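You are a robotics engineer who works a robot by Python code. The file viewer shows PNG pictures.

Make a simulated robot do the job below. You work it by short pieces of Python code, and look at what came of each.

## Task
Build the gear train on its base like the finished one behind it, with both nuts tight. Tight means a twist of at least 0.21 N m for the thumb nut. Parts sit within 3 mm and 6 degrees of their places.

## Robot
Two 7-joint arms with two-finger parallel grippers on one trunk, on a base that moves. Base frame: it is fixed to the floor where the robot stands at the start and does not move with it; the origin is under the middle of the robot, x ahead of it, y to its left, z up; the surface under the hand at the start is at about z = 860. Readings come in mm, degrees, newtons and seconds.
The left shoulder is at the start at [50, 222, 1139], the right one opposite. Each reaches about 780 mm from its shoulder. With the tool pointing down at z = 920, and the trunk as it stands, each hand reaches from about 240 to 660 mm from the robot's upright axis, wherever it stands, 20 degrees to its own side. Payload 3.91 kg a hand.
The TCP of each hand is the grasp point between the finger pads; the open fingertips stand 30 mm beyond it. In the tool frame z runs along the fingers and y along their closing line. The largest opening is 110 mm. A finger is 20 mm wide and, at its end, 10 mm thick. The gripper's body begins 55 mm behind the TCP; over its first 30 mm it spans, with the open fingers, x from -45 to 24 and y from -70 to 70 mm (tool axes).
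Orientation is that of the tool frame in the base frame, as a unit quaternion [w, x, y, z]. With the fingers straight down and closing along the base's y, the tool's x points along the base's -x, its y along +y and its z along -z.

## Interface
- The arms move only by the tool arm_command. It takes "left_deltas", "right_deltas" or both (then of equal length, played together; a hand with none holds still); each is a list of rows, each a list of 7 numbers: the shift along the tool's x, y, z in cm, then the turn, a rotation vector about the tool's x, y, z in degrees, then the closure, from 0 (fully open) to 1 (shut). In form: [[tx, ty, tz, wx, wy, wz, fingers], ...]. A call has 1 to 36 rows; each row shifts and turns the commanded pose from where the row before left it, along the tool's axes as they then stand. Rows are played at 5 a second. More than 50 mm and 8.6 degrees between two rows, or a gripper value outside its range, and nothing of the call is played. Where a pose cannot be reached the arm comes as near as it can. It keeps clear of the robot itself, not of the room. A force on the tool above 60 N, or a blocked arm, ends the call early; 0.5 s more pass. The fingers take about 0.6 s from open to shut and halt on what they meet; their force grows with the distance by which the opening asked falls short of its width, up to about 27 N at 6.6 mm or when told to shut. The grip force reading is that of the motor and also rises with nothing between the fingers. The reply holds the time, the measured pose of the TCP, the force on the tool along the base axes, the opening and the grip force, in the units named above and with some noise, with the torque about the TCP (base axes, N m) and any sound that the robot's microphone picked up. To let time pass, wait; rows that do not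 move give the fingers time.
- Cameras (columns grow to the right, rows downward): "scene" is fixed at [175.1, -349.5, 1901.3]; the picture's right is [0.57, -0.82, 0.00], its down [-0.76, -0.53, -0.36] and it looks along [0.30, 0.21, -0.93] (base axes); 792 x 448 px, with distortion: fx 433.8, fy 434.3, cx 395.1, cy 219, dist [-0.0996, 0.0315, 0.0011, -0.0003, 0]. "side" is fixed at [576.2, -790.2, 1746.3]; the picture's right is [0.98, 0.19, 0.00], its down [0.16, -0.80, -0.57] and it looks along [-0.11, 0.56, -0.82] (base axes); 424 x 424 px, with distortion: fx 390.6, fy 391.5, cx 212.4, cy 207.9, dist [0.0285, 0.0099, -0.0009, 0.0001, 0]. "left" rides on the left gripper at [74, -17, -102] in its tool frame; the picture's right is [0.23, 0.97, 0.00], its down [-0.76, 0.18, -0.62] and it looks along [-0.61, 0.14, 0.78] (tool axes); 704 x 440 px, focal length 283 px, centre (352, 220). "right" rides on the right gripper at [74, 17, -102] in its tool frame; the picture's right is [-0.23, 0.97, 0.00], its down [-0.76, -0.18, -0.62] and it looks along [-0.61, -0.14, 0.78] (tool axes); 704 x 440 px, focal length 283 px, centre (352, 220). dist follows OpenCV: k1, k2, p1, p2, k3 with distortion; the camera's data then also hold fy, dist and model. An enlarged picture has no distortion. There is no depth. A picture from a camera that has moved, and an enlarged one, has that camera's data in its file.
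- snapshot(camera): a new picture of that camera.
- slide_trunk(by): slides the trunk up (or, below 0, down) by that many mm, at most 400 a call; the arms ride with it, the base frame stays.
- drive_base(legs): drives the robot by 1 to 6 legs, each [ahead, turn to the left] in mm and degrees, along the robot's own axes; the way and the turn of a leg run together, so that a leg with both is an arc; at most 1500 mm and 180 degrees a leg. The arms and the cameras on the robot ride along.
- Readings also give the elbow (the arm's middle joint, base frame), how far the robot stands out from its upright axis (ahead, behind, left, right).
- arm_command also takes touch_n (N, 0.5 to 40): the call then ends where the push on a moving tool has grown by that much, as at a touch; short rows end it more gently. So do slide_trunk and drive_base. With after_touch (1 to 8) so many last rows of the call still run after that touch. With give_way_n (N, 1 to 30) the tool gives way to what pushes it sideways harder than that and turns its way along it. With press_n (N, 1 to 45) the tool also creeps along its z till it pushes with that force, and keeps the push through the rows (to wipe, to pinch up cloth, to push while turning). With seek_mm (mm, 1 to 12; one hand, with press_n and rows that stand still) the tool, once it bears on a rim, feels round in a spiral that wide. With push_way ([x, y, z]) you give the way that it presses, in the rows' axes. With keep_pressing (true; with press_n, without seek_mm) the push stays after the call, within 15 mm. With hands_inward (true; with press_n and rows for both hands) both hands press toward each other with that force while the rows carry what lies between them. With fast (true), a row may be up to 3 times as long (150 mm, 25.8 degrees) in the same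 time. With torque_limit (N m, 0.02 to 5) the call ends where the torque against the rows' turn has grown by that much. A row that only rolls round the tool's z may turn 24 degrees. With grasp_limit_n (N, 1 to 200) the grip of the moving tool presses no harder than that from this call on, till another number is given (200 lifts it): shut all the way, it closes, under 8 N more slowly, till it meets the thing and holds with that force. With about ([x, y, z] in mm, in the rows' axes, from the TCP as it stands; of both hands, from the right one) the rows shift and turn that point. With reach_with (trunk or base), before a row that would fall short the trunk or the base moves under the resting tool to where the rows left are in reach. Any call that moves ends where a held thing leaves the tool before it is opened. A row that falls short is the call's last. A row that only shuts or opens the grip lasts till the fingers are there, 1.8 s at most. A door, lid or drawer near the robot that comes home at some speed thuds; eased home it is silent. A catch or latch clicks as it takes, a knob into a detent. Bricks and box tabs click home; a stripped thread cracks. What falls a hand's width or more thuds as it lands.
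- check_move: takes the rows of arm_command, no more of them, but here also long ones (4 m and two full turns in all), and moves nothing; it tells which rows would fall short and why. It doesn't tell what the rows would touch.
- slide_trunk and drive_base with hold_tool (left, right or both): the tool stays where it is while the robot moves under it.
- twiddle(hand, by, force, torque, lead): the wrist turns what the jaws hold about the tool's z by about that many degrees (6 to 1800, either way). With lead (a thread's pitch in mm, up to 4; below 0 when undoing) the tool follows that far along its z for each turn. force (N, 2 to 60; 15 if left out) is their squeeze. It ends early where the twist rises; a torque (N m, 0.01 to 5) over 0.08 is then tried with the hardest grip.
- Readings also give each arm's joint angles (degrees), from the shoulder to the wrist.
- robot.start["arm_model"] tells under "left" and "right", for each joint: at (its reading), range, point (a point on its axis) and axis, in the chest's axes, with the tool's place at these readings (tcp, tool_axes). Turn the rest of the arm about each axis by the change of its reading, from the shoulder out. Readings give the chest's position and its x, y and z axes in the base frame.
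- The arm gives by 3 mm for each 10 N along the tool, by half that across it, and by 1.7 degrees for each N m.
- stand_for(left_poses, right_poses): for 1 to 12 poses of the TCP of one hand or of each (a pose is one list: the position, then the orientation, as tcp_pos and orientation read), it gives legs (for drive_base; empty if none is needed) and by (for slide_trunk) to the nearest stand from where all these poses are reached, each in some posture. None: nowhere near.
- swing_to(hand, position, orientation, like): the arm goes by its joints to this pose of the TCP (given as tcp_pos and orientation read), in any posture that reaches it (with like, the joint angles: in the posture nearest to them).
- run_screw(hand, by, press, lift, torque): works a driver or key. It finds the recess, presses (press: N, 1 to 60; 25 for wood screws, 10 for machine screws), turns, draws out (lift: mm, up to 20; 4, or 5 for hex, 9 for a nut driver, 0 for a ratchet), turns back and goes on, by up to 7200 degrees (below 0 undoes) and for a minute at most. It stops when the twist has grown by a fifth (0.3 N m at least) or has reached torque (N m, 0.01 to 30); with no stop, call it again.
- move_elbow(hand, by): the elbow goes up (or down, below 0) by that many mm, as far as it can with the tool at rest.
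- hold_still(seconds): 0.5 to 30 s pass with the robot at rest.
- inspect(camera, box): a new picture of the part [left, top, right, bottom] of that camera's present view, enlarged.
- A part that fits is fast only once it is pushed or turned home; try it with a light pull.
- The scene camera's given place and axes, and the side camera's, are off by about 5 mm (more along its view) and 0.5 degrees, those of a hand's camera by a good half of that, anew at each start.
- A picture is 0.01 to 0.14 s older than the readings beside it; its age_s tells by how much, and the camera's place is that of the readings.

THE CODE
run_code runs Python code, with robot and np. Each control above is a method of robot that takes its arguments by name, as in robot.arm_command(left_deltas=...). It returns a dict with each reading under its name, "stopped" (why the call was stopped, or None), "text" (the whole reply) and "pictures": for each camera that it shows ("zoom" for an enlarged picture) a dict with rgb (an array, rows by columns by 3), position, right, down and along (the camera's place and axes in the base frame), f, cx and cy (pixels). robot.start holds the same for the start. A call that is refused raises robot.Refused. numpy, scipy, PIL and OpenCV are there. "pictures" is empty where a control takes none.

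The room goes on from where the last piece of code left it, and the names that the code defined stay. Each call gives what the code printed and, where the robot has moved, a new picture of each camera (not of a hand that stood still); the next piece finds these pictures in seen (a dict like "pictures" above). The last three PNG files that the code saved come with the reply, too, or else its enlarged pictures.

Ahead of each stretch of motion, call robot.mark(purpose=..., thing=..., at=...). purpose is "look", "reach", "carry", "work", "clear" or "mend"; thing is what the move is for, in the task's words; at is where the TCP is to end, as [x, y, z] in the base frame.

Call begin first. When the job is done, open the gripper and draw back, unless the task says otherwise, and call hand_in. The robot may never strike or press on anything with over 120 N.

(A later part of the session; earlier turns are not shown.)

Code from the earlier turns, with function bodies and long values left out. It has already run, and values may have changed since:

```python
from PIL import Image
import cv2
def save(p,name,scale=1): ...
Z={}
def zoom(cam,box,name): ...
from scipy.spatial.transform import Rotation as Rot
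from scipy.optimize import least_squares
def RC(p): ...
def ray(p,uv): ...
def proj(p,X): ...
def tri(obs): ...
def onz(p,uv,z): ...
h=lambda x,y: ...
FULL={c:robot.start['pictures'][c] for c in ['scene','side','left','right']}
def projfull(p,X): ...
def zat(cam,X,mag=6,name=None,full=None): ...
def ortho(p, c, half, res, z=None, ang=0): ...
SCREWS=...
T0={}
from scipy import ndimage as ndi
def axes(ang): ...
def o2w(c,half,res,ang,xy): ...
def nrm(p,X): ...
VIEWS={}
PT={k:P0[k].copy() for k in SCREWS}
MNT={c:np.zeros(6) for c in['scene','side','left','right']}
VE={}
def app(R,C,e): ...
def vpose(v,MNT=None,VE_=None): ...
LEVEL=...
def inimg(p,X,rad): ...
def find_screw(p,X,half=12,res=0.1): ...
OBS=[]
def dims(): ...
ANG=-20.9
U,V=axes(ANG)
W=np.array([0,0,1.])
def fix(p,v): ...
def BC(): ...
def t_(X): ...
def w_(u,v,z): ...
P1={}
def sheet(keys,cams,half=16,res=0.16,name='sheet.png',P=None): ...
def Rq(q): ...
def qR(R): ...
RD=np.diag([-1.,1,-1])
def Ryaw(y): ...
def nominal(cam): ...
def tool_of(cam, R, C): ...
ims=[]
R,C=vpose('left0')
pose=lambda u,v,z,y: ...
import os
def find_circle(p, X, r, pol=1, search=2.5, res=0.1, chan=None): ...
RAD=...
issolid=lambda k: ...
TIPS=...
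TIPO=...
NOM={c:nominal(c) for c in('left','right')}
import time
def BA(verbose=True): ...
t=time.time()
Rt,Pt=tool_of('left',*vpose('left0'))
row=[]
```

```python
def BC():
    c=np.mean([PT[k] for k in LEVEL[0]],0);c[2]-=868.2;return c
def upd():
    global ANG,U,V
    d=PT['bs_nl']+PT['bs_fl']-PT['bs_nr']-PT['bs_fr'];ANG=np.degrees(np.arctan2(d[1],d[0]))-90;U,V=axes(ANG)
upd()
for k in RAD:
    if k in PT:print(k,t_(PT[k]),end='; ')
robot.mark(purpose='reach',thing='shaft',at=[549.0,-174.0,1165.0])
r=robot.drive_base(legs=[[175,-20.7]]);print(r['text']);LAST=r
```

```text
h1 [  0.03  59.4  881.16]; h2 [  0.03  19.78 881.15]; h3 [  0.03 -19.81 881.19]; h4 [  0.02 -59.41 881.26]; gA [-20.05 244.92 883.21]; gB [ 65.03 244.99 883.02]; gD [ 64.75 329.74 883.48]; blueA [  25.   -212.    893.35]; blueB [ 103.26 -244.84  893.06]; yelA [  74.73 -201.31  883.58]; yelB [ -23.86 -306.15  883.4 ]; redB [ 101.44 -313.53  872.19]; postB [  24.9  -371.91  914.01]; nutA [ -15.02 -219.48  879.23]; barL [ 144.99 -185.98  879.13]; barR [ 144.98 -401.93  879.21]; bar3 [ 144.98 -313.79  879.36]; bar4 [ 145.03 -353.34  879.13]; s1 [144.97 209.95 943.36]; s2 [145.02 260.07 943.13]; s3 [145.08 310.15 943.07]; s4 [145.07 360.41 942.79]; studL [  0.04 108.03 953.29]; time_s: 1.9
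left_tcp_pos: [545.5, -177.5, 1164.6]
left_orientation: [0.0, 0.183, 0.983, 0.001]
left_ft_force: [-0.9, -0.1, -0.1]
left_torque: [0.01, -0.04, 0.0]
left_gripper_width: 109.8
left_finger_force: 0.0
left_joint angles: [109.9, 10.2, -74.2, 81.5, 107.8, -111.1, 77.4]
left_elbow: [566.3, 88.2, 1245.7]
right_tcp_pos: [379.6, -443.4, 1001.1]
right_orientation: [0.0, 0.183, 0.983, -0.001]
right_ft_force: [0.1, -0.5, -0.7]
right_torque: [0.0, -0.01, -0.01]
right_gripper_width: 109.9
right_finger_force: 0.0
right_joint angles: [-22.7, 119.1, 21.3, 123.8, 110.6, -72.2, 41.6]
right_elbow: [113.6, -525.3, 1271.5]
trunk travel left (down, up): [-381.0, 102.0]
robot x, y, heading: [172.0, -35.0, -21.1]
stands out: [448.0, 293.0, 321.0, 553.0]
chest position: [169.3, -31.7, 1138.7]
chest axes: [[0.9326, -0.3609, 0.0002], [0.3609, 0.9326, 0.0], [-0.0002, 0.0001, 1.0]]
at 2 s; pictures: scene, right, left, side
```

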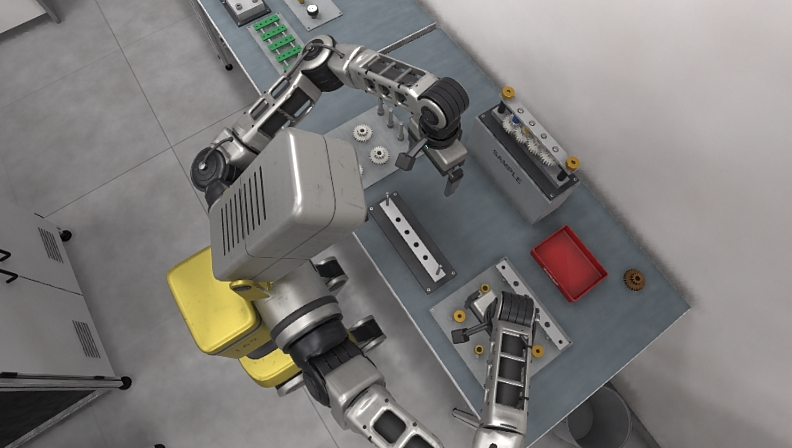

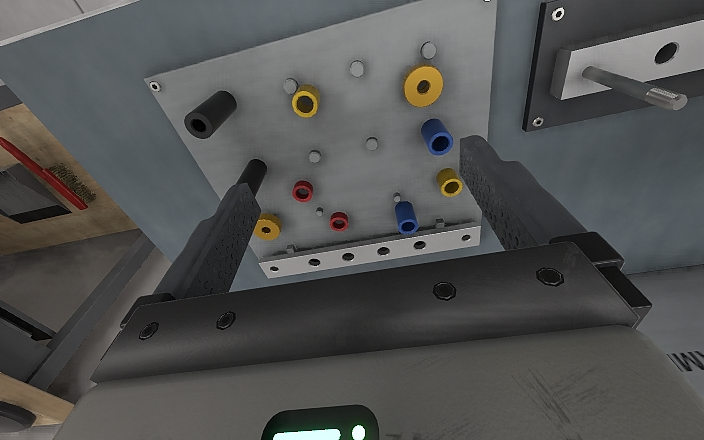

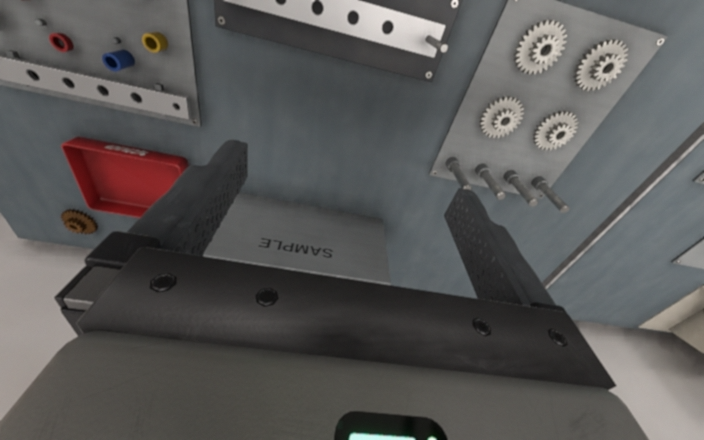

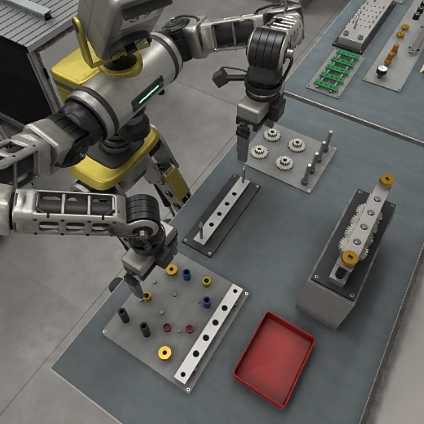

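```python
for k,t in {'gC':(-20.1,330,883.2),'redA':(56.5,-338.2,872.3),'postA':(-35,-372,914),'nutB':(87,-387,879.2),'bar1':(145,-234.6,879.2),'bar2':(145,-274.2,879.2),'studR':(0,-108,953.3)}.items(): PT[k]=w_(*t)
for k in SCREWS:
    if k not in PT: print(k)
ACTIVE=set(RAD)
RAD.update(nutA=4.3,nutB=4.3,barL=4.3,barR=4.3,postA=4.25,postB=4.25,**{c+g:6.22 for c in('blue','yel','red') for g in'AB'},**{k:6.08 for k in RAD if k[0] in'hg'})
def blank(): Image.new('RGB',(8,8)).save('blank.png')
def hidden(cam,v,X):
    # crude: behind the gripper body for a hand camera
    if cam not in NOM: return False
    Rt,Pt=tool_of(cam,*vpose(v));q=(X-Pt)@Rt;C=NOM[cam][1];d=q-C
    if d[2]<5:return True
    a=C+d*(47/d[2]);return a[0]<24 and abs(a[1])<70
def observe(cam,v,full,keys=None,first=False):
    fp=fix(full,v);H,Wd=full['rgb'].shape[:2];got=[];have={o[1] for o in OBS if o[0]==v};tiles=[]
    for k in keys or (SCREWS+sorted(ACTIVE)):
        if k in have:continue
        X=PT[k];d=X-fp['position']
        if d@fp['along']<30 or d[2]>-30 or hidden(cam,v,X):continue
        uv=projfull(fp,X)
        if not(3<uv[0]<Wd-3 and 3<uv[1]<H-3):continue
        sl=np.hypot(*d[:2])/abs(d[2])
        if sl>(2.0 if(k in SCREWS or issolid(k)) else 0.9):continue
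        z=next((t for t in tiles if inimg(t,X,11)),None)
        if z is None: z=fix(zat(cam,X,6 if np.linalg.norm(d)>260 else 4,full=fp),v);tiles.append(z)
        if k in SCREWS:
            Xc,q=find_screw(z,X,half=7);ok=q>0.88;sg=0.3
        else:
            Xc,rf,q=find_circle(z,X,RAD[k],0 if issolid(k) else 1,search=1.5);ok=q>0.8 and abs(rf-RAD[k])<0.2;sg=0.6
        if ok: OBS.append((v,k,nrm(z,Xc),np.hypot(sg/z['f'],sg*0.12/np.linalg.norm(d))));got.append(k)
    return got
NV=[0];TRUE={};CV={};CF={}
def rv(R,y=0): 
    e=Rot.from_matrix(R@Ryaw(y).T).as_rotvec(degrees=True);return np.array([e@U,e@V,e[2]])
def yaw_of(R): return (np.degrees(np.arctan2(-R[1,0],-R[0,0]))-ANG+180)%360-180
def look(cam,verbose=False):
    full=robot.snapshot(camera=cam)['pictures'][cam];NV[0]+=1;v=f'{cam}{NV[0]}';VIEWS[v]=(cam,)+RC(full)
    g=observe(cam,v,full,SCREWS);BA(False);g+=observe(cam,v,full,sorted(ACTIVE)) if ACTIVE else [];BA(verbose);upd()
    Rt,Pt=tool_of(cam,*vpose(v));TRUE[cam]=(Rt,Pt);CV[cam]=v;CF[cam]=fix(full,v);y=yaw_of(Rt)
    print(v,len(g),g if verbose else'','seen tcp',t_(Pt),'yaw %.2f'%y,'tilt',rv(Rt,y)[:2],'| read',t_(LAST[cam+'_tcp_pos']),'VE',VE[v])
    return Rt,Pt
for c in('scene','side'):print(observe(c,c,FULL[c]))
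look('left');look('right',True);print(ANG)
for k in RAD:print(k,t_(PT[k]),sum(o[1]==k for o in OBS),end='; ')
blank()
```

```text
['bs_nr', 'bs_fr', 'ts_nl', 'studR']
['postA', 'studR']
left1 22  seen tcp [  55.36   33.17 1165.18] yaw -0.24 tilt [ 0.01 -0.04] | read [  55.88   33.12 1164.85] VE [ 0.77  0.33  0.03 -0.05  0.02  0.02]
rms 0.2648415513462059 [] tips [ 0.15 -1.19 -0.02  1.04 -0.36  0.39  0.38 -1.08  0.45  0.82 -0.69 -0.63  0.51  2.08 -0.14 -1.96]
scene [-5.27 -1.52  0.93 -0.18  0.45 -0.53]
side [-1.8   0.64  3.91  0.18 -0.17  0.01]
left [-1.16 -3.31  1.15 -0.08 -0.02 -0.24]
right [-0.59 -2.26  2.03 -0.46  0.3  -0.24]
BC [ 481.72 -189.01   -0.08] h1 [ -0.01  59.4  881.19]
right2 11 ['bs_nr', 'bs_fr', 'ts_nr', 'blueA', 'blueB', 'postA', 'redA', 'redB', 'studR', 'yelA', 'yelB'] seen tcp [  -5.38 -275.27 1000.61] yaw -0.47 tilt [ 0.03 -0.03] | read [  -5.64 -274.06 1001.18] VE [ 0.31 -0.96 -0.13  0.01  0.05 -0.05]
-20.694780629472348
h1 [  0.01  59.4  881.19] 3; h2 [  0.    19.78 881.19] 4; h3 [  0.   -19.81 881.22] 4; h4 [  0.01 -59.41 881.27] 4; gA [-20.03 244.98 883.16] 4; gB [ 64.99 245.02 883.07] 4; gC [-20.05 330.23 882.87] 1; gD [ 64.96 330.   883.16] 3; blueA [  24.99 -212.02  893.36] 4; blueB [ 103.18 -244.92  893.29] 4; yelA [  74.71 -201.29  883.36] 4; yelB [ -23.88 -306.17  883.39] 4; redA [  56.87 -338.18  872.83] 1; redB [ 101.43 -313.65  873.11] 4; postA [ -34.92 -372.05  914.55] 2; postB [  24.84 -371.91  913.98] 2; nutA [ -15.04 -219.49  879.23] 2; nutB [  86.75 -386.42  879.16] 0; barL [ 144.96 -185.97  879.16] 3; barR [ 144.93 -401.94  879.23] 2; bar1 [ 144.84 -234.37  879.42] 1; bar2 [ 144.85 -273.93  879.44] 1; bar3 [ 144.94 -313.79  879.39] 2; bar4 [ 144.98 -353.35  879.16] 2; s1 [144.92 209.96 943.44] 3; s2 [144.98 260.05 943.27] 3; s3 [145.06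 310.14 943.18] 4; s4 [145.03 360.4  942.93] 2; studL [ -0.   108.01 953.32] 5; studR [   0.08 -108.03  953.39] 3;
at 2 s; pictures: blank.png
```

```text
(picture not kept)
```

```python
CMD={c:(TRUE[c][0].copy(),TRUE[c][1].copy()) for c in TRUE};GR={'left':110.,'right':110.}
def plan(hand,wps,yaw=None,op=None,rad=25,vmax=220,acc=450,yspan=(0,1),gspan=(0,0.7),vend=None,tilt=None,start=None,g0=None):
    R0,Pw=start or CMD[hand];g0=GR[hand] if g0 is None else g0
    P=[Pw]+[w_(*w) for w in wps];pp=[P[0]]
    def line(a,b):
        n=max(1,int(np.linalg.norm(b-a)/0.25));return [a+(b-a)*t for t in np.linspace(0,1,n+1)[1:]]
    rads=rad if np.iterable(rad) else [rad]*len(P)
    for i in range(1,len(P)-1):
        a,b=P[i]-P[i-1],P[i+1]-P[i];la,lb=np.linalg.norm(a),np.linalg.norm(b)
        ra=min(rads[i-1],la*(1 if i==1 else .5));rb=min(rads[i-1],lb*(1 if i==len(P)-2 else .5))
        A,B=P[i]-a/la*ra,P[i]+b/lb*rb;pp+=line(pp[-1],A)
        pp+=[(1-t)**2*A+2*t*(1-t)*P[i]+t*t*B for t in np.linspace(0,1,120)[1:]]
    pp+=line(pp[-1],P[-1]);pp=np.array(pp);pp=pp[np.r_[True,np.linalg.norm(np.diff(pp,axis=0),axis=1)>1e-6]]
    s=np.r_[0,np.cumsum(np.linalg.norm(np.diff(pp,axis=0),axis=1))];L=s[-1]
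    R1=R0 if yaw is None else Ryaw(yaw)
    if tilt is not None:R1=Rot.from_rotvec(tilt[0]*U+tilt[1]*V,degrees=True).as_matrix()@R1
    rvv=Rot.from_matrix(R1@R0.T).as_rotvec();ang=np.degrees(np.linalg.norm(rvv))
    sp=lambda a:[x*L if 0<=x<=1 else(x if x>1 else L+x) for x in a]
    def ss(x,a):
        t=np.clip((x-a[0])/(a[1]-a[0]),0,1);return .5*t+.5*t*t*(3-2*t)
    ys,gs=sp(yspan),sp(gspan);fy=ss(s,ys)
    v=np.minimum(vmax,40/np.maximum(np.gradient(fy*ang,s),1e-6))
    if len(s)>3:
        T=np.gradient(pp,s,axis=0);k=np.linalg.norm(np.gradient(T,s,axis=0),axis=1);v=np.minimum(v,np.sqrt(acc/np.maximum(k,1e-6)))
    if vend: v[s>L-vend[0]]=np.minimum(v[s>L-vend[0]],vend[1])
    v[0]=v[-1]=5
    for i in range(1,len(s)):v[i]=min(v[i],np.sqrt(v[i-1]**2+2*acc*(s[i]-s[i-1])))
    for i in range(len(s)-2,-1,-1):v[i]=min(v[i],np.sqrt(v[i+1]**2+2*acc*(s[i+1]-s[i])))
    t=np.r_[0,np.cumsum(np.diff(s)/((v[1:]+v[:-1])/2))];n=max(1,int(np.ceil(t[-1]/0.2)))
    out=[]
    for si in np.interp(np.linspace(0,t[-1],n+1)[1:],t,s):
        out.append((Rot.from_rotvec(rvv*ss(si,ys)).as_matrix()@R0,np.array([np.interp(si,s,pp[:,j]) for j in range(3)]),g0 if op is None else g0+(op-g0)*ss(si,gs)))
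    return out
def rows_of(hand,poses):
    R,P=CMD[hand];rows=[]
    for R1,P1_,g in poses:
        rows.append([float(x) for x in np.r_[R.T@(P1_-P)/10,Rot.from_matrix(R.T@R1).as_rotvec(degrees=True),np.clip(1-g/110,0,1)]]);R,P=R1,P1_
    return rows
def report(hand,r):
    R=Rq(r[hand+'_orientation']);y=yaw_of(R);F=np.array(r[hand+'_ft_force']);Tq=np.array(r[hand+'_torque'])
    print(f"t={r['time_s']} {hand} read",t_(r[hand+'_tcp_pos']),'yaw %.2f'%y,'tilt',rv(R,y)[:2],'| cmd',t_(CMD[hand][1]),'| F',np.array([F@U,F@V,F[2]]),'T',np.array([Tq@U,Tq@V,Tq[2]]),'w',r[hand+'_gripper_width'],'grip',r[hand+'_finger_force'],'stop',r['stopped'],'q',r[hand+'_joint angles'])
    known=('time_s','left_','right_','trunk travel','robot x','stands out','chest ')
    for l in r['text'].split('\n'):
        if not l.startswith(known) or 'mean' in l:print('   >',l)
def run(hand,poses,check=True,**kw):
    global LAST
    rows=rows_of(hand,poses);assert len(rows)<=36,len(rows)
    r=robot.arm_command(**{hand+'_deltas':rows},**kw);LAST=r
    CMD[hand]=(poses[-1][0],poses[-1][1]);GR[hand]=poses[-1][2];report(hand,r);return r
def chk(hand,poses): 
    t=robot.check_move(**{hand+'_deltas':rows_of(hand,poses)})['text'];print(len(poses),'rows:',t);return t
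def mark(purpose,thing,t): robot.mark(purpose=purpose,thing=thing,at=[round(float(x),1) for x in w_(*t)])
ps=plan('left',[(145,210,1040),(145,210,984)],yaw=-90,op=28,rad=50,yspan=(0,-10))
txt=chk('left',ps)
```

```text
14 rows: every row is in reach
at 2 s; pictures: scene, side
```

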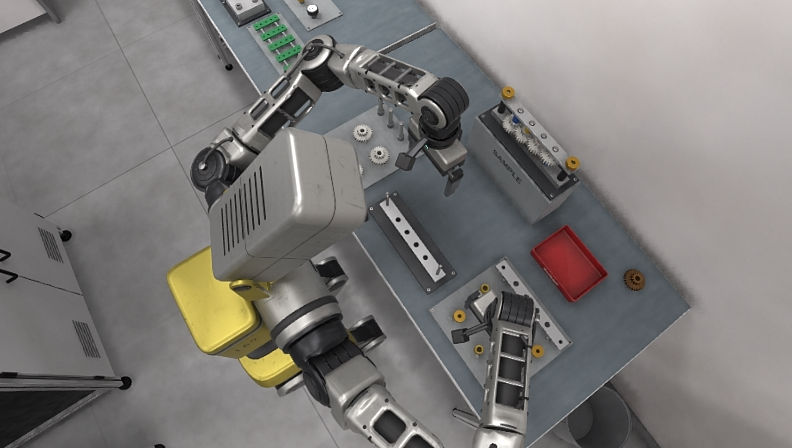

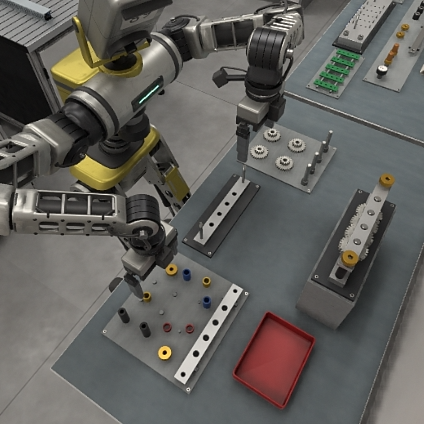

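```python
mark('reach','shaft',(145,210,936))
r=run('left',ps);look('left',True);blank()
```

```text
t=5.1 left read [147.   210.98 981.68] yaw -90.34 tilt [-0.16 -0.03] | cmd [145. 210. 984.] | F [-0.32 -0.01  0.5 ] T [-0.01 -0.01 -0.01] w 28.1 grip 0.1 stop None q [92.4, 38.0, -87.5, 88.8, 91.9, -93.7, -38.8]
   > left joints allow a turn about the tool's z of: [130.0, -210.0]
rms 0.26769848339825936 [] tips [ 0.38 -0.9   0.2   1.2  -0.82  0.51 -0.   -1.05  0.59  0.83 -0.58 -0.64  0.55  2.2  -0.13 -1.88]
scene [-5.18 -1.08  0.95 -0.19  0.44 -0.54]
side [-2.22  0.74  4.1   0.18 -0.18 -0.01]
left [-1.1  -3.33  0.87 -0.09 -0.03 -0.24]
right [-0.68 -2.29  1.97 -0.47  0.33 -0.25]
BC [ 481.15 -189.23   -0.05] h1 [ -0.    59.39 881.19]
left3 6 ['bs_nl', 'bs_fl', 'gs_nr', 'gs_fr', 'gB', 's2'] seen tcp [147.46 211.5  981.68] yaw -90.11 tilt [-0.19 -0.15] | read [147.53 211.34 981.65] VE [ 1.28 -0.54 -1.24  0.03  0.    0.03]
at 5 s; pictures: scene, left, side, blank.png
```

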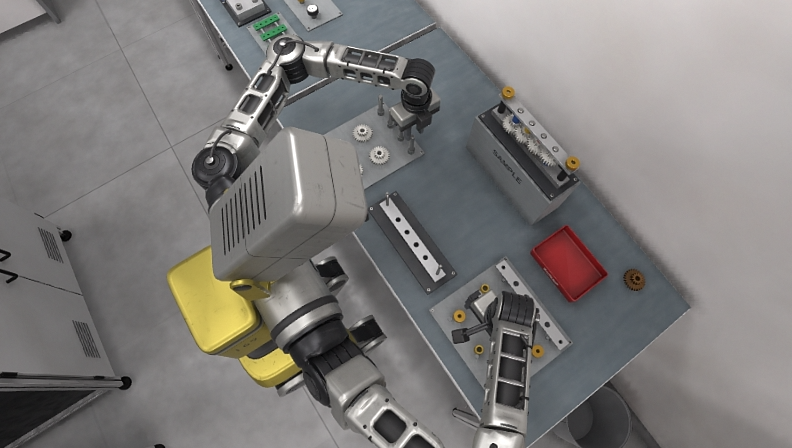

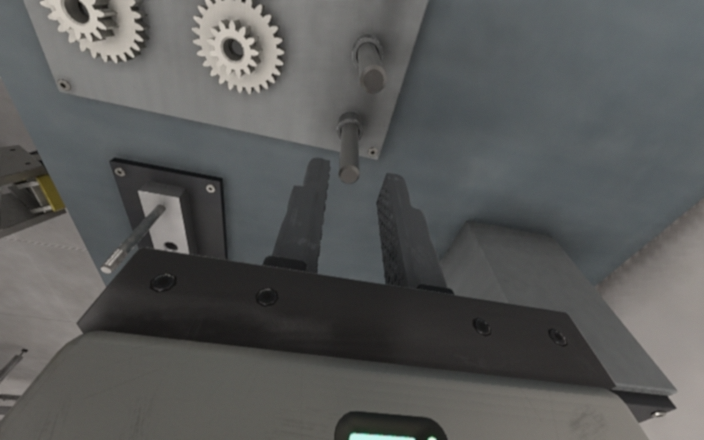

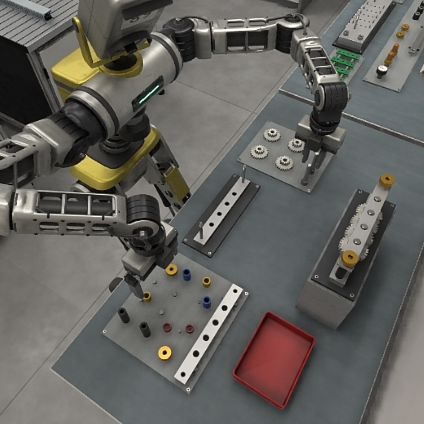

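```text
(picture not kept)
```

```python
def sync(hand): CMD[hand]=(TRUE[hand][0].copy(),TRUE[hand][1].copy())
sync('left')
r=run('left',plan('left',[(145,210,965),(145,210,936)],yaw=-90,op=22,rad=10));ACTIVE.discard('s1');look('left');blank()
```

```text
t=6.3 left read [144.27 206.37 937.85] yaw -90.42 tilt [0.1  0.35] | cmd [145. 210. 936.] | F [-0.42  0.27 -0.3 ] T [ 0.04 -0.03  0.02] w 23.1 grip 0.0 stop None q [89.4, 37.6, -91.1, 89.3, 89.7, -88.8, -38.1]
   > left joints allow a turn about the tool's z of: [130.0, -210.0]
left4 5  seen tcp [144.86 207.98 937.49] yaw -90.12 tilt [0.12 0.37] | read [144.47 206.65 937.89] VE [ 0.9  -0.4  -1.3   0.03  0.04 -0.02]
at 6 s; pictures: scene, left, side, blank.png
```

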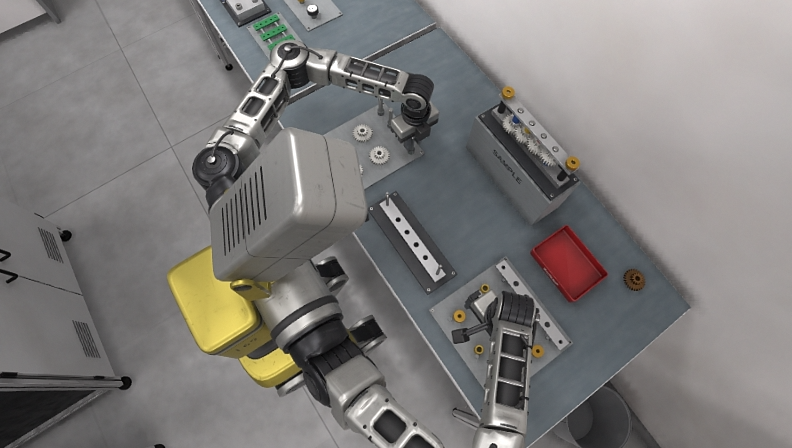

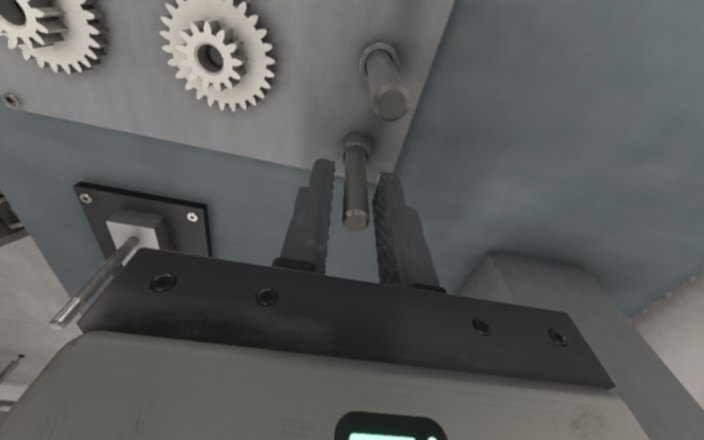

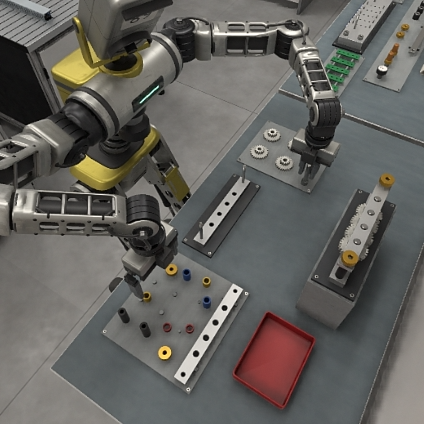

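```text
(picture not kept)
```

```python
def grip(hand,w,n=1,**kw):
    R,P=CMD[hand];return run(hand,[(R,P,w)]*n,**kw)
r=grip('left',0);look('left')
def edge_pts(p,A,B,r,n=14,w=1.5):
    # silhouette points of a cylinder between axis points A and B
    R,C=RC(p);a=(B-A)/np.linalg.norm(B-A);out=[];im=ndi.gaussian_filter(np.sqrt(p['rgb'].astype(np.float32)),(0.8,0.8,0));H,Wd=im.shape[:2]
    for t in np.linspace(0,1,n):
        X=A+(B-A)*t;d=X-C;d-=a*(d@a);D=np.linalg.norm(d);nn=np.cross(a,d/D);re=r/np.sqrt(1-(r/D)**2)
        for s in(-1,1):
            o=np.arange(-w,w+.001,0.03);pr=0
            for dl in(-.4,0,.4):
                uv=proj(p,X+dl*a+s*(re+o)[:,None]*nn)-.5
                pr=pr+np.array([ndi.map_coordinates(im[...,c],[uv[:,1],uv[:,0]],order=1) for c in range(3)])/3
            if (uv<1).any() or (uv[:,0]>Wd-2).any() or (uv[:,1]>H-2).any():continue
            g=np.linalg.norm(ndi.gaussian_filter1d(pr,3,axis=1,order=1),axis=0);j=g.argmax()
            if 2<j<len(o)-3: out.append((t,s,o[j],g[j],proj(p,X+s*(re+o[j])*nn)))
    return out
def circ(X,r,n=60,ax=None):
    th=np.linspace(0,2*np.pi,n,endpoint=False);a=W if ax is None else ax/np.linalg.norm(ax);e1=np.cross(V,a);e1/=np.linalg.norm(e1);e2=np.cross(a,e1)
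    return X+r*(np.cos(th)[:,None]*e1+np.sin(th)[:,None]*e2)
def dots(im,p,Xs,col=(255,0,0),sc=1):
    for uv in proj(p,np.array(Xs))*sc:
        x,y=int(uv[0]),int(uv[1])
        if 0<=x<im.shape[1] and 0<=y<im.shape[0]: im[y,x]=col
def three(hand,X,mag=3):
    return [fix(zat(hand,X,mag,full=CF[hand]),CV[hand]),fix(zat('scene',X,7),'scene'),fix(zat('side',X,7),'side')]
def show3(ps,marks,name='v.png',gain=1.3):
    ims=[]
    for i,p in enumerate(ps):
        im=np.clip(p['rgb']*gain,0,255).astype(np.uint8)
        for Xs,col in marks:dots(im,p,Xs,col)
        if im.shape[1]==792: im=im[:,184:608]
        ims.append(im[(im.shape[0]-424)//2:][:424])
    Image.fromarray(np.hstack(ims)).save(name)
ps3=three('left',w_(145,210,912))
show3(ps3,[(circ(w_(145,210,943.3),4.5,30),(255,0,0)),(circ(w_(145,210,876),6,30),(255,0,0))])
```

```text
t=6.8 left read [144.5  206.87 937.89] yaw -90.26 tilt [0.1  0.35] | cmd [145.2  210.28 936.03] | F [ 0.67 -0.07  0.6 ] T [ 0.04 -0.03 -0.01] w 11.0 grip 27.0 stop None q [89.3, 37.7, -91.1, 89.4, 89.7, -88.8, -38.1]
   > left_mean force: [0.01, -0.29, 0.45]
   > right_mean force: [0.26, 0.07, -0.16]
   > left joints allow a turn about the tool's z of: [130.0, -210.0]
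left5 5  seen tcp [144.83 208.08 937.32] yaw -90.12 tilt [0.11 0.34] | read [144.62 207.04 937.91] VE [ 0.73 -0.32 -1.08  0.02  0.03 -0.02]
at 7 s; pictures: scene, left, side, v.png
```

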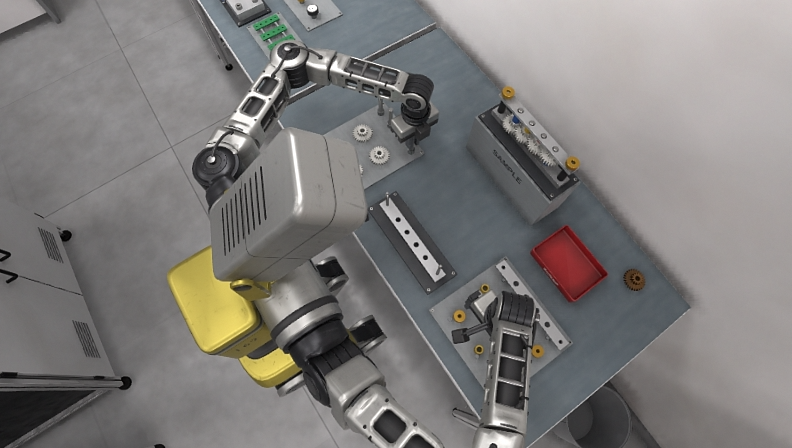

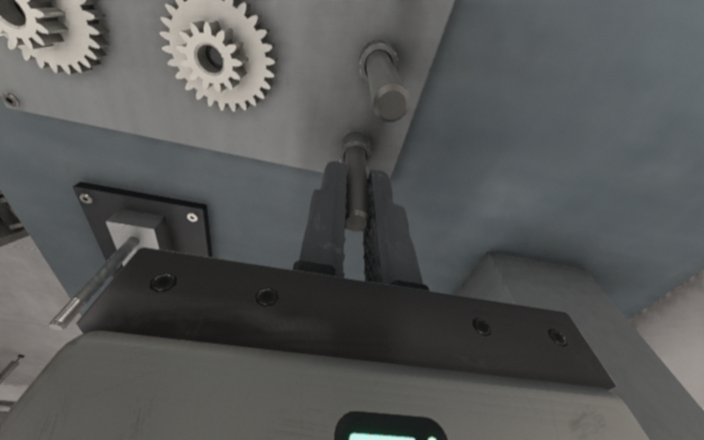

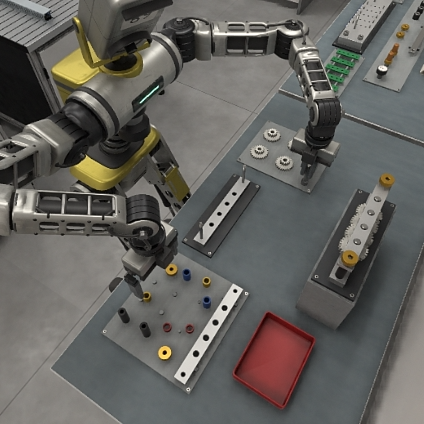

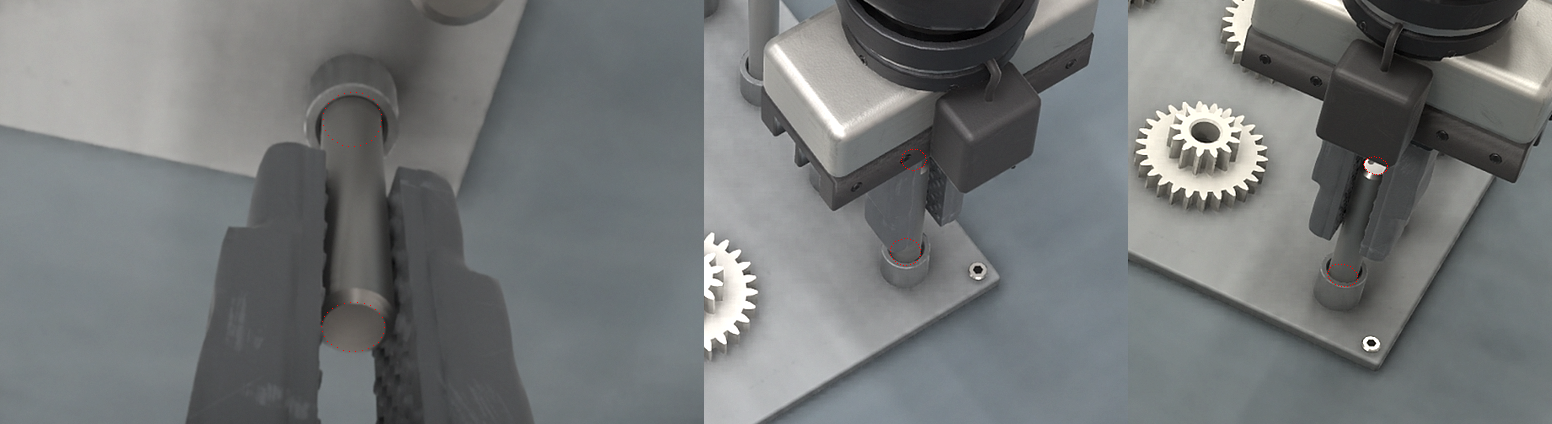

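```python
HELD={};LOG=[]
def hold(hand,t): HELD[hand]=(CV[hand],np.array(t,float),np.array([0,0,1.]))   # reference point (table frame) of the part in that view
def inhand(hand):
    v,t,a=HELD[hand];Rt,Pt=tool_of(hand,*vpose(v));return (w_(*t)-Pt)@Rt,(a[0]*U+a[1]*V+a[2]*W)@Rt
def part(hand):
    o,a=inhand(hand);Rt,Pt=TRUE[hand];aw=Rt@a;t=t_(Pt+Rt@o)
    print('   part at',t,'lean',np.degrees([aw@U,aw@V]));return t
def tcp_for(hand,t,yaw): return t_(w_(*t)-Ryaw(yaw)@inhand(hand)[0])
def err(hand):
    e=t_(TRUE[hand][1])-t_(CMD[hand][1]);a=Rot.from_matrix(TRUE[hand][0]@CMD[hand][0].T).as_rotvec(degrees=True);a=np.array([a@U,a@V,a[2]])
    LOG.append((hand,CV[hand],CMD[hand],{k:v for k,v in LAST.items() if k!='pictures'}));print('   seen-cmd',e,a,'chest',LAST['chest position']);return e
# keep the command estimate half way between the two errors seen so far
CMD['left']=(Rot.from_rotvec(0.1*U+0.2*V-0.12*W,degrees=True).as_matrix()@CMD['left'][0],CMD['left'][1]-0.2*U-1.1*V+0.7*W)
err('left');hold('left',(145,210,864));print(inhand('left'))
c=t_(CMD['left'][1]);g=tcp_for('left',(0,-59.4,889),-90)
ps=plan('left',[(c[0],c[1],1000),(g[0],g[1],1000),g],yaw=-90,rad=[40,30],yspan=(25,-5))
mark('carry','shaft',g-[0,0,23])
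r=run('left',ps);look('left');err('left');t=part('left')
o,a=inhand('left');aw=TRUE['left'][0]@a
ps3=three('left',w_(*t)+25*W)
show3(ps3,[(circ(w_(*t)+79.3*aw,4.5,30),(255,0,0)),(circ(w_(*t)+1.5*aw,6,30),(255,0,0))])
```

```text
seen-cmd [-0.29 -1.27  0.56] [ 0.01  0.14 -0.  ] chest [168.8, -32.7, 1137.6]
(array([ 1.78,  0.6 , 73.32]), array([ 0.  , -0.01, -1.  ]))
t=9.8 left read [ -1.6  -63.1  962.21] yaw -89.84 tilt [-0.07 -0.09] | cmd [ -0.6  -61.18 962.32] | F [ 0.11  1.11 -1.3 ] T [0.   0.   0.04] w 11.0 grip 26.5 stop None q [93.2, -2.0, -90.1, 92.0, 93.1, -89.6, 4.7]
   > left joints allow a turn about the tool's z of: [170.0, -170.0]
left6 4  seen tcp [ -1.31 -62.98 963.05] yaw -89.61 tilt [-0.12 -0.1 ] | read [ -1.49 -63.04 962.07] VE [ 0.71 -0.69  0.47  0.05  0.04 -0.04]
   seen-cmd [-0.83 -1.86  0.87] [-0.12 -0.1   0.38] chest [168.7, -31.7, 1137.0]
   part at [ -0.59 -61.33 889.75] lean [-0.44  0.22]
at 10 s; pictures: scene, left, side, v.png
```

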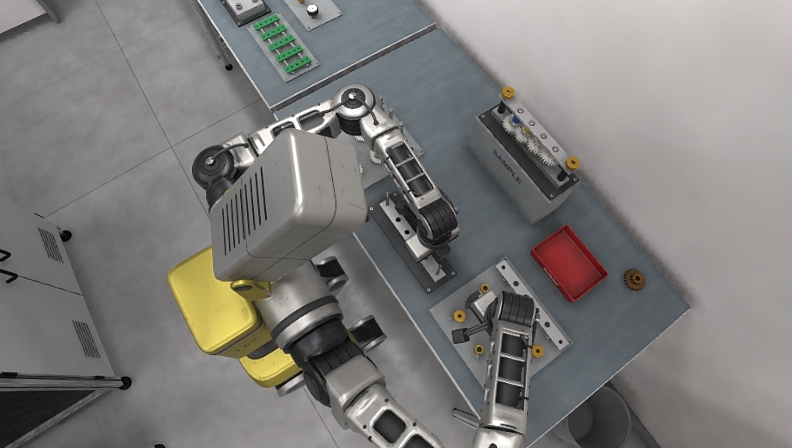

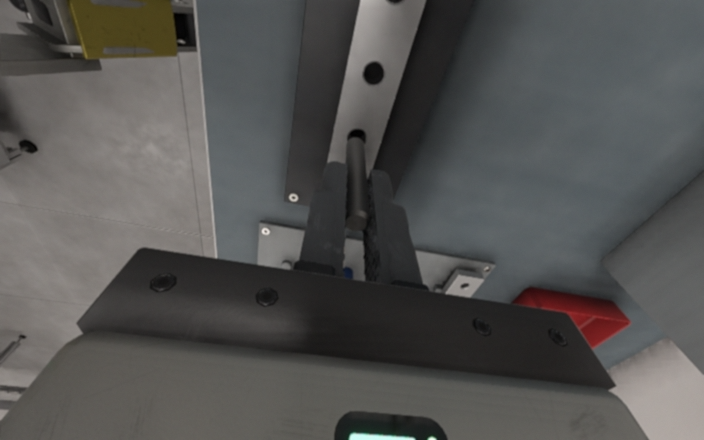

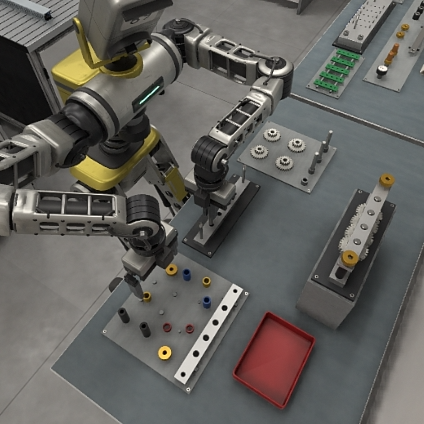

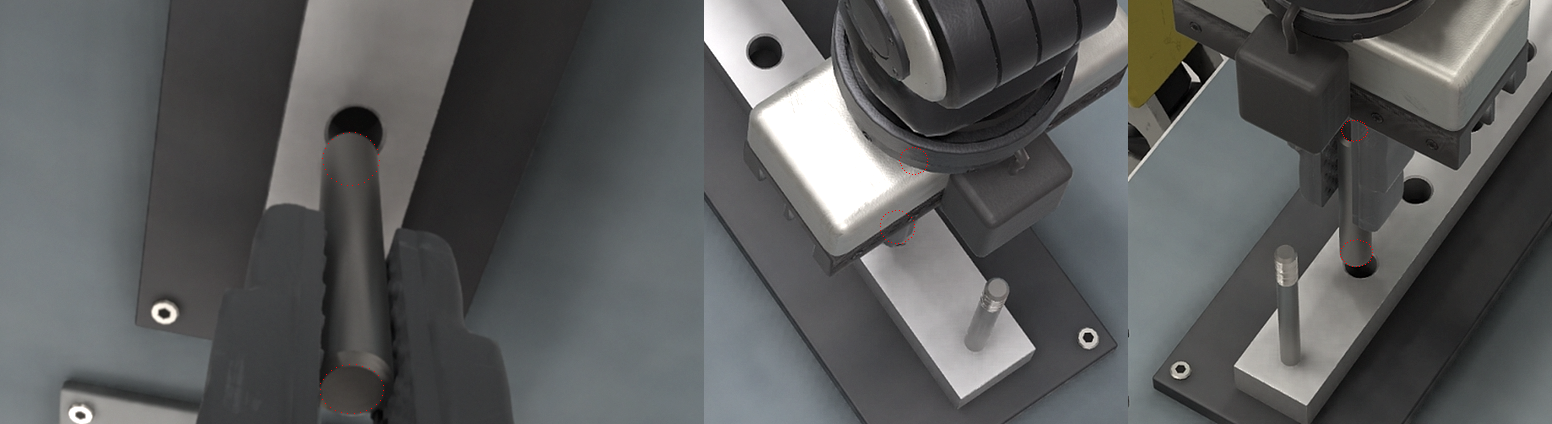

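```python
def aim(hand,t,level=1.0,gain=1.0,dyaw=0):
    # commanded pose that brings the part's reference point to t and its axis upright
    o,a=inhand(hand);Rt,Pt=TRUE[hand];aw=Rt@a
    dR=Rot.from_rotvec(np.cross(aw,W)*level+np.radians(dyaw)*W).as_matrix();Pn=w_(*t)-dR@Rt@o;d=Pn-Pt;d[:2]*=gain
    return dR@CMD[hand][0],CMD[hand][1]+d
def seg(hand,goal,n,lead=1,g=None,start=None):
    # sideways part and turn are done in the first `lead` rows, height evenly
    R0,P0_=start or CMD[hand];R1,P1_=goal;rr=Rot.from_matrix(R1@R0.T).as_rotvec();out=[]
    for i in range(1,n+1):
        f=min(1,i/lead);P=P0_+(P1_-P0_)*np.array([f,f,i/n]);out.append((Rot.from_rotvec(rr*f).as_matrix()@R0,P,GR[hand] if g is None else g))
    return out
ACTIVE.discard('h4')
r=run('left',seg('left',aim('left',(0,-59.4,883)),2,2));look('left');err('left');t=part('left');blank()
```

```text
t=10.5 left read [  1.19 -58.82 955.17] yaw -89.93 tilt [0.2  0.28] | cmd [  0.67 -59.47 955.43] | F [-0.14  0.37 -1.1 ] T [0.01 0.01 0.03] w 11.0 grip 27.2 stop None q [92.5, -1.6, -90.7, 91.9, 92.8, -89.3, 4.2]
   > left joints allow a turn about the tool's z of: [170.0, -170.0]
left7 4  seen tcp [  0.63 -59.75 955.99] yaw -89.58 tilt [0.19 0.29] | read [  1.33 -58.78 955.18] VE [ 0.93 -0.07 -0.36 -0.02 -0.    0.07]
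   seen-cmd [-0.17 -0.32  0.56] [-0.03 -0.15  0.41] chest [168.7, -31.7, 1137.0]
   part at [  0.87 -57.69 882.73] lean [-0.06 -0.09]
at 11 s; pictures: scene, left, side, blank.png
```

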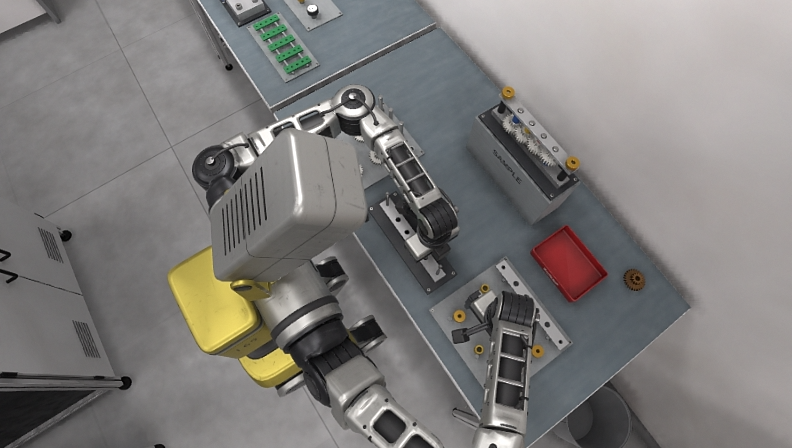

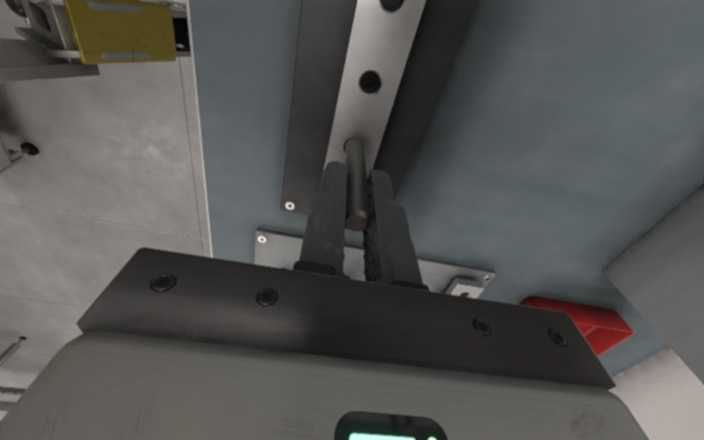

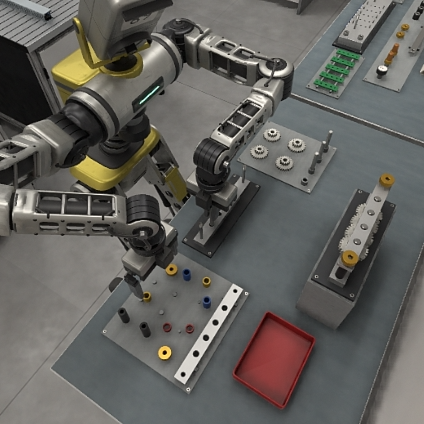

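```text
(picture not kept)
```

```python
r=run('left',seg('left',aim('left',(0,-59.4,875),gain=0.55),4,1),touch_n=10);look('left');err('left');t=part('left');blank()
```

```text
t=11.7 left read [ -0.46 -59.99 948.68] yaw -89.83 tilt [0.06 0.09] | cmd [  0.37 -60.3  947.71] | F [ 1.3 -0.9  0.9] T [-0.13 -0.13  0.  ] w 11.0 grip 27.1 stop None q [91.7, -1.7, -91.3, 92.2, 91.8, -88.6, 4.6]
   > left joints allow a turn about the tool's z of: [170.0, -170.0]
left8 4  seen tcp [ -0.4  -60.98 948.8 ] yaw -89.58 tilt [0.08 0.07] | read [ -0.36 -59.96 948.66] VE [ 0.75 -0.22 -0.01 -0.05  0.02  0.03]
   seen-cmd [-0.86 -0.71  1.11] [-0.04 -0.43  0.4 ] chest [168.8, -31.9, 1137.0]
   part at [  0.12 -59.07 875.55] lean [-0.28  0.01]
at 12 s; pictures: scene, left, side, blank.png
```

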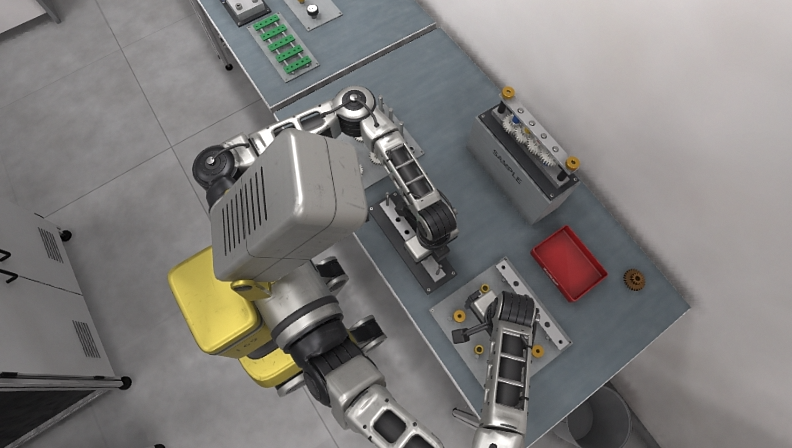

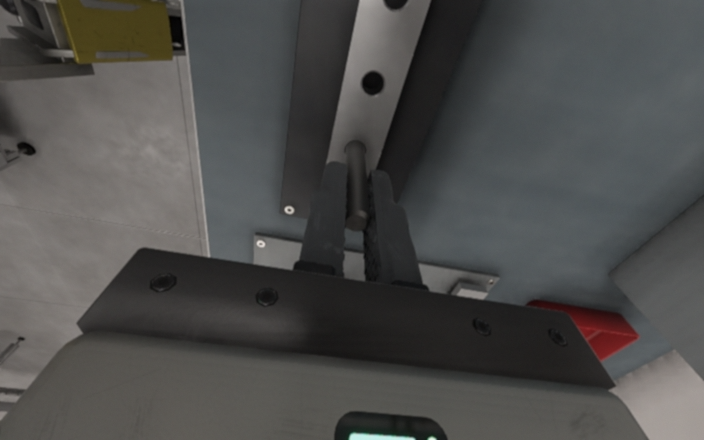

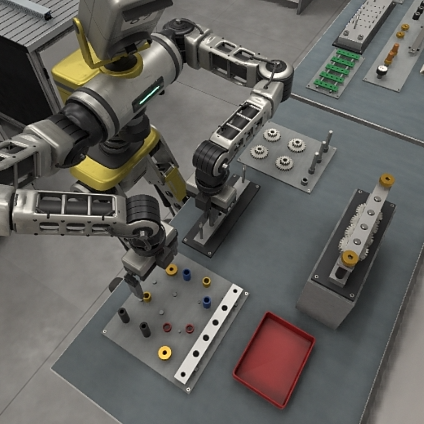

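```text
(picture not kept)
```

```python
def meas(X,r,pol=1,cams=('scene','side'),search=1.5,qmin=0.6,verbose=True):
    ob=[];msg=''
    for c in cams:
        p=fix(zat(c,X,6),c) if c in('scene','side') else fix(zat(c,X,4,full=CF[c]),CV[c])
        Xc,rf,q=find_circle(p,X,r,pol,search=search)
        if q>qmin: ob.append((p,proj(p,Xc)));msg+=f' {c} r{rf:.2f} q{q:.2f} {t_(Xc)[:2]}'
    if len(ob)>1:
        Xt,res=tri(ob)
        if verbose:print('   meas',t_(Xt),res,msg)
        return t_(Xt)
    print('   meas --',msg)
print('sample offset',t_(PT['ss_nl'])-t_(PT['bs_nl']))
for vv in(59.4,19.8,-19.8,-59.4):meas(w_(330,vv,1094),4.5,0)
for vv in(108,-108):meas(w_(330,vv,1106),4.3,1)
R,P=CMD['left']
mark('work','shaft',(0,-61,937))
r=run('left',seg('left',(R,P-15*W),5,1),touch_n=12);look('left');t=part('left');blank()
```

```text
sample offset [329.89  -0.03 149.9 ]
   meas --  scene r4.58 q0.78 [331.02  59.92]
   meas --  scene r4.58 q0.76 [331.08  20.42]
   meas --  scene r4.62 q0.79 [331.1  -19.44]
   meas [ 330.01  -59.42 1095.55] [0.05 0.05]  scene r4.65 q0.75 [331.05 -59.09] side r4.66 q0.68 [330.11 -58.24]
   meas [ 329.87  107.96 1106.64] [0.02 0.02]  scene r4.29 q0.97 [330.3  108.23] side r4.23 q0.97 [329.91 108.63]
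   meas [ 329.88 -107.97 1106.48] [0.03 0.03]  scene r4.32 q0.99 [ 330.25 -107.86] side r4.36 q0.81 [ 329.88 -107.69]
t=13.5 left read [ -0.31 -61.23 940.36] yaw -89.67 tilt [0.29 0.22] | cmd [  0.47 -60.27 932.68] | F [1.04 0.07 0.6 ] T [-0.01 -0.03 -0.04] w 11.0 grip 27.3 stop stopped in row 5 (left hand): the force on the tool changed by as much as was asked; the commanded pose now lies on the row's line, as far along as the tool got q [91.1, -1.9, -92.9, 91.8, 91.3, -87.2, 4.4]
   > left joints allow a turn about the tool's z of: [170.0, -170.0]
   > stopped in row 5 (left hand): the force on the tool changed by as much as was asked; the commanded pose now lies on the row's line, as far along as the tool got
left9 4  seen tcp [ -0.26 -61.33 939.32] yaw -89.60 tilt [0.18 0.21] | read [ -0.17 -61.15 940.35] VE [ 1.36 -0.32 -0.59  0.01  0.05 -0.02]
   part at [  0.08 -59.27 866.11] lean [-0.13 -0.08]
at 14 s; pictures: scene, left, side, blank.png
```

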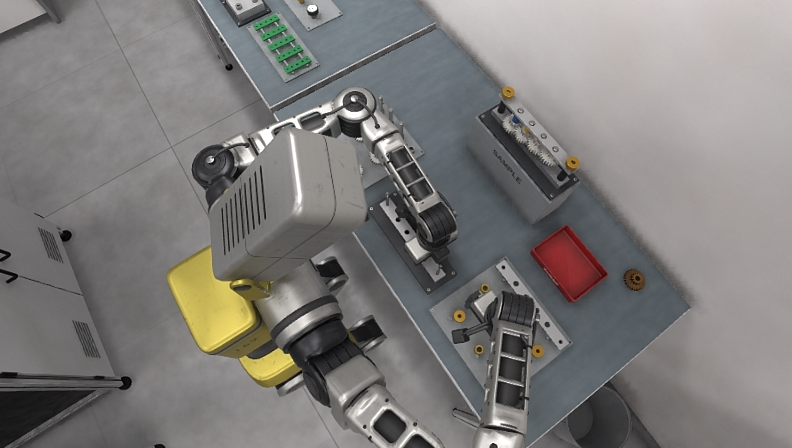

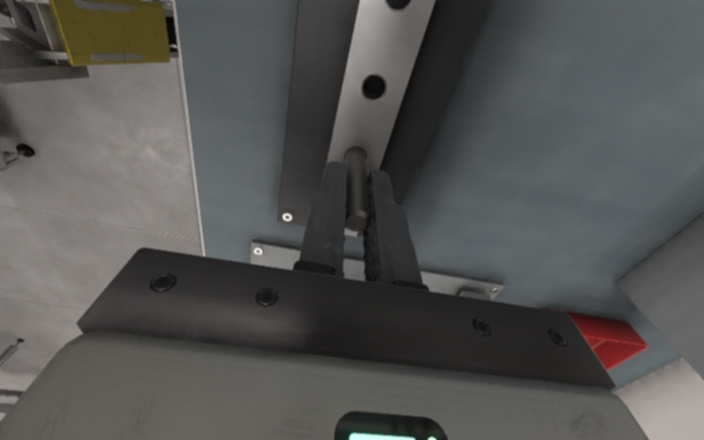

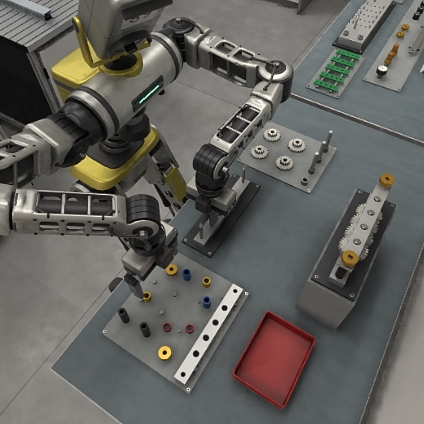

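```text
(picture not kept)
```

```python
def afterstop(hand):
    R,P=CMD[hand];P=P.copy();P[2]=TRUE[hand][1][2];CMD[hand]=(R,P)
def shift(hand,d,a=(0,0,0)):
    R,P=CMD[hand];CMD[hand]=(Rot.from_rotvec(a[0]*U+a[1]*V+a[2]*W,degrees=True).as_matrix()@R,P+d[0]*U+d[1]*V+d[2]*W)
def here(hand): return t_(CMD[hand][1])
afterstop('left');shift('left',(-0.45,-0.7,0),(0,-0.15,0.3))
def to_shaft(k):
    s=t_(PT[k]);c=here('left')
    mark('clear','shaft',c);grip('left',25)
    ps=plan('left',[(c[0],c[1],1020),(145,s[1],1020),(145,s[1],937)],yaw=-90,rad=[38,38],vend=(20,50))
    mark('reach','shaft',(145,s[1],937));run('left',ps);ACTIVE.discard(k);look('left');err('left')
to_shaft('s2');blank()
```

```text
t=14.1 left read [ -1.15 -60.24 940.35] yaw -89.66 tilt [0.29 0.22] | cmd [  0.16 -60.9  939.32] | F [-0.23 -0.52 -0.3 ] T [-0.02 -0.03  0.01] w 25.0 grip 0.1 stop None q [91.1, -1.8, -92.9, 92.1, 91.3, -87.2, 4.5]
   > left_mean force: [0.0, -0.13, -0.04]
   > right_mean force: [-0.03, 0.31, -0.05]
   > left joints allow a turn about the tool's z of: [170.0, -170.0]
t=17.8 left read [144.23 259.95 937.65] yaw -90.23 tilt [0.01 0.41] | cmd [145.   259.81 937.  ] | F [ 0.12  0.26 -0.6 ] T [-0.03 -0.    0.01] w 25.0 grip 0.1 stop None q [88.0, 44.9, -89.4, 90.4, 88.8, -89.5, -44.3]
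   > left joints allow a turn about the tool's z of: [120.0, -210.0]
left10 2  seen tcp [143.84 259.22 936.9 ] yaw -90.16 tilt [0.05 0.46] | read [144.14 260.03 937.61] VE [-0.14 -0.7  -0.17  0.04 -0.01  0.03]
   seen-cmd [-1.08 -0.67 -0.06] [ 0.05  0.46 -0.17] chest [169.7, -31.5, 1140.3]
at 18 s; pictures: scene, left, side, blank.png
```

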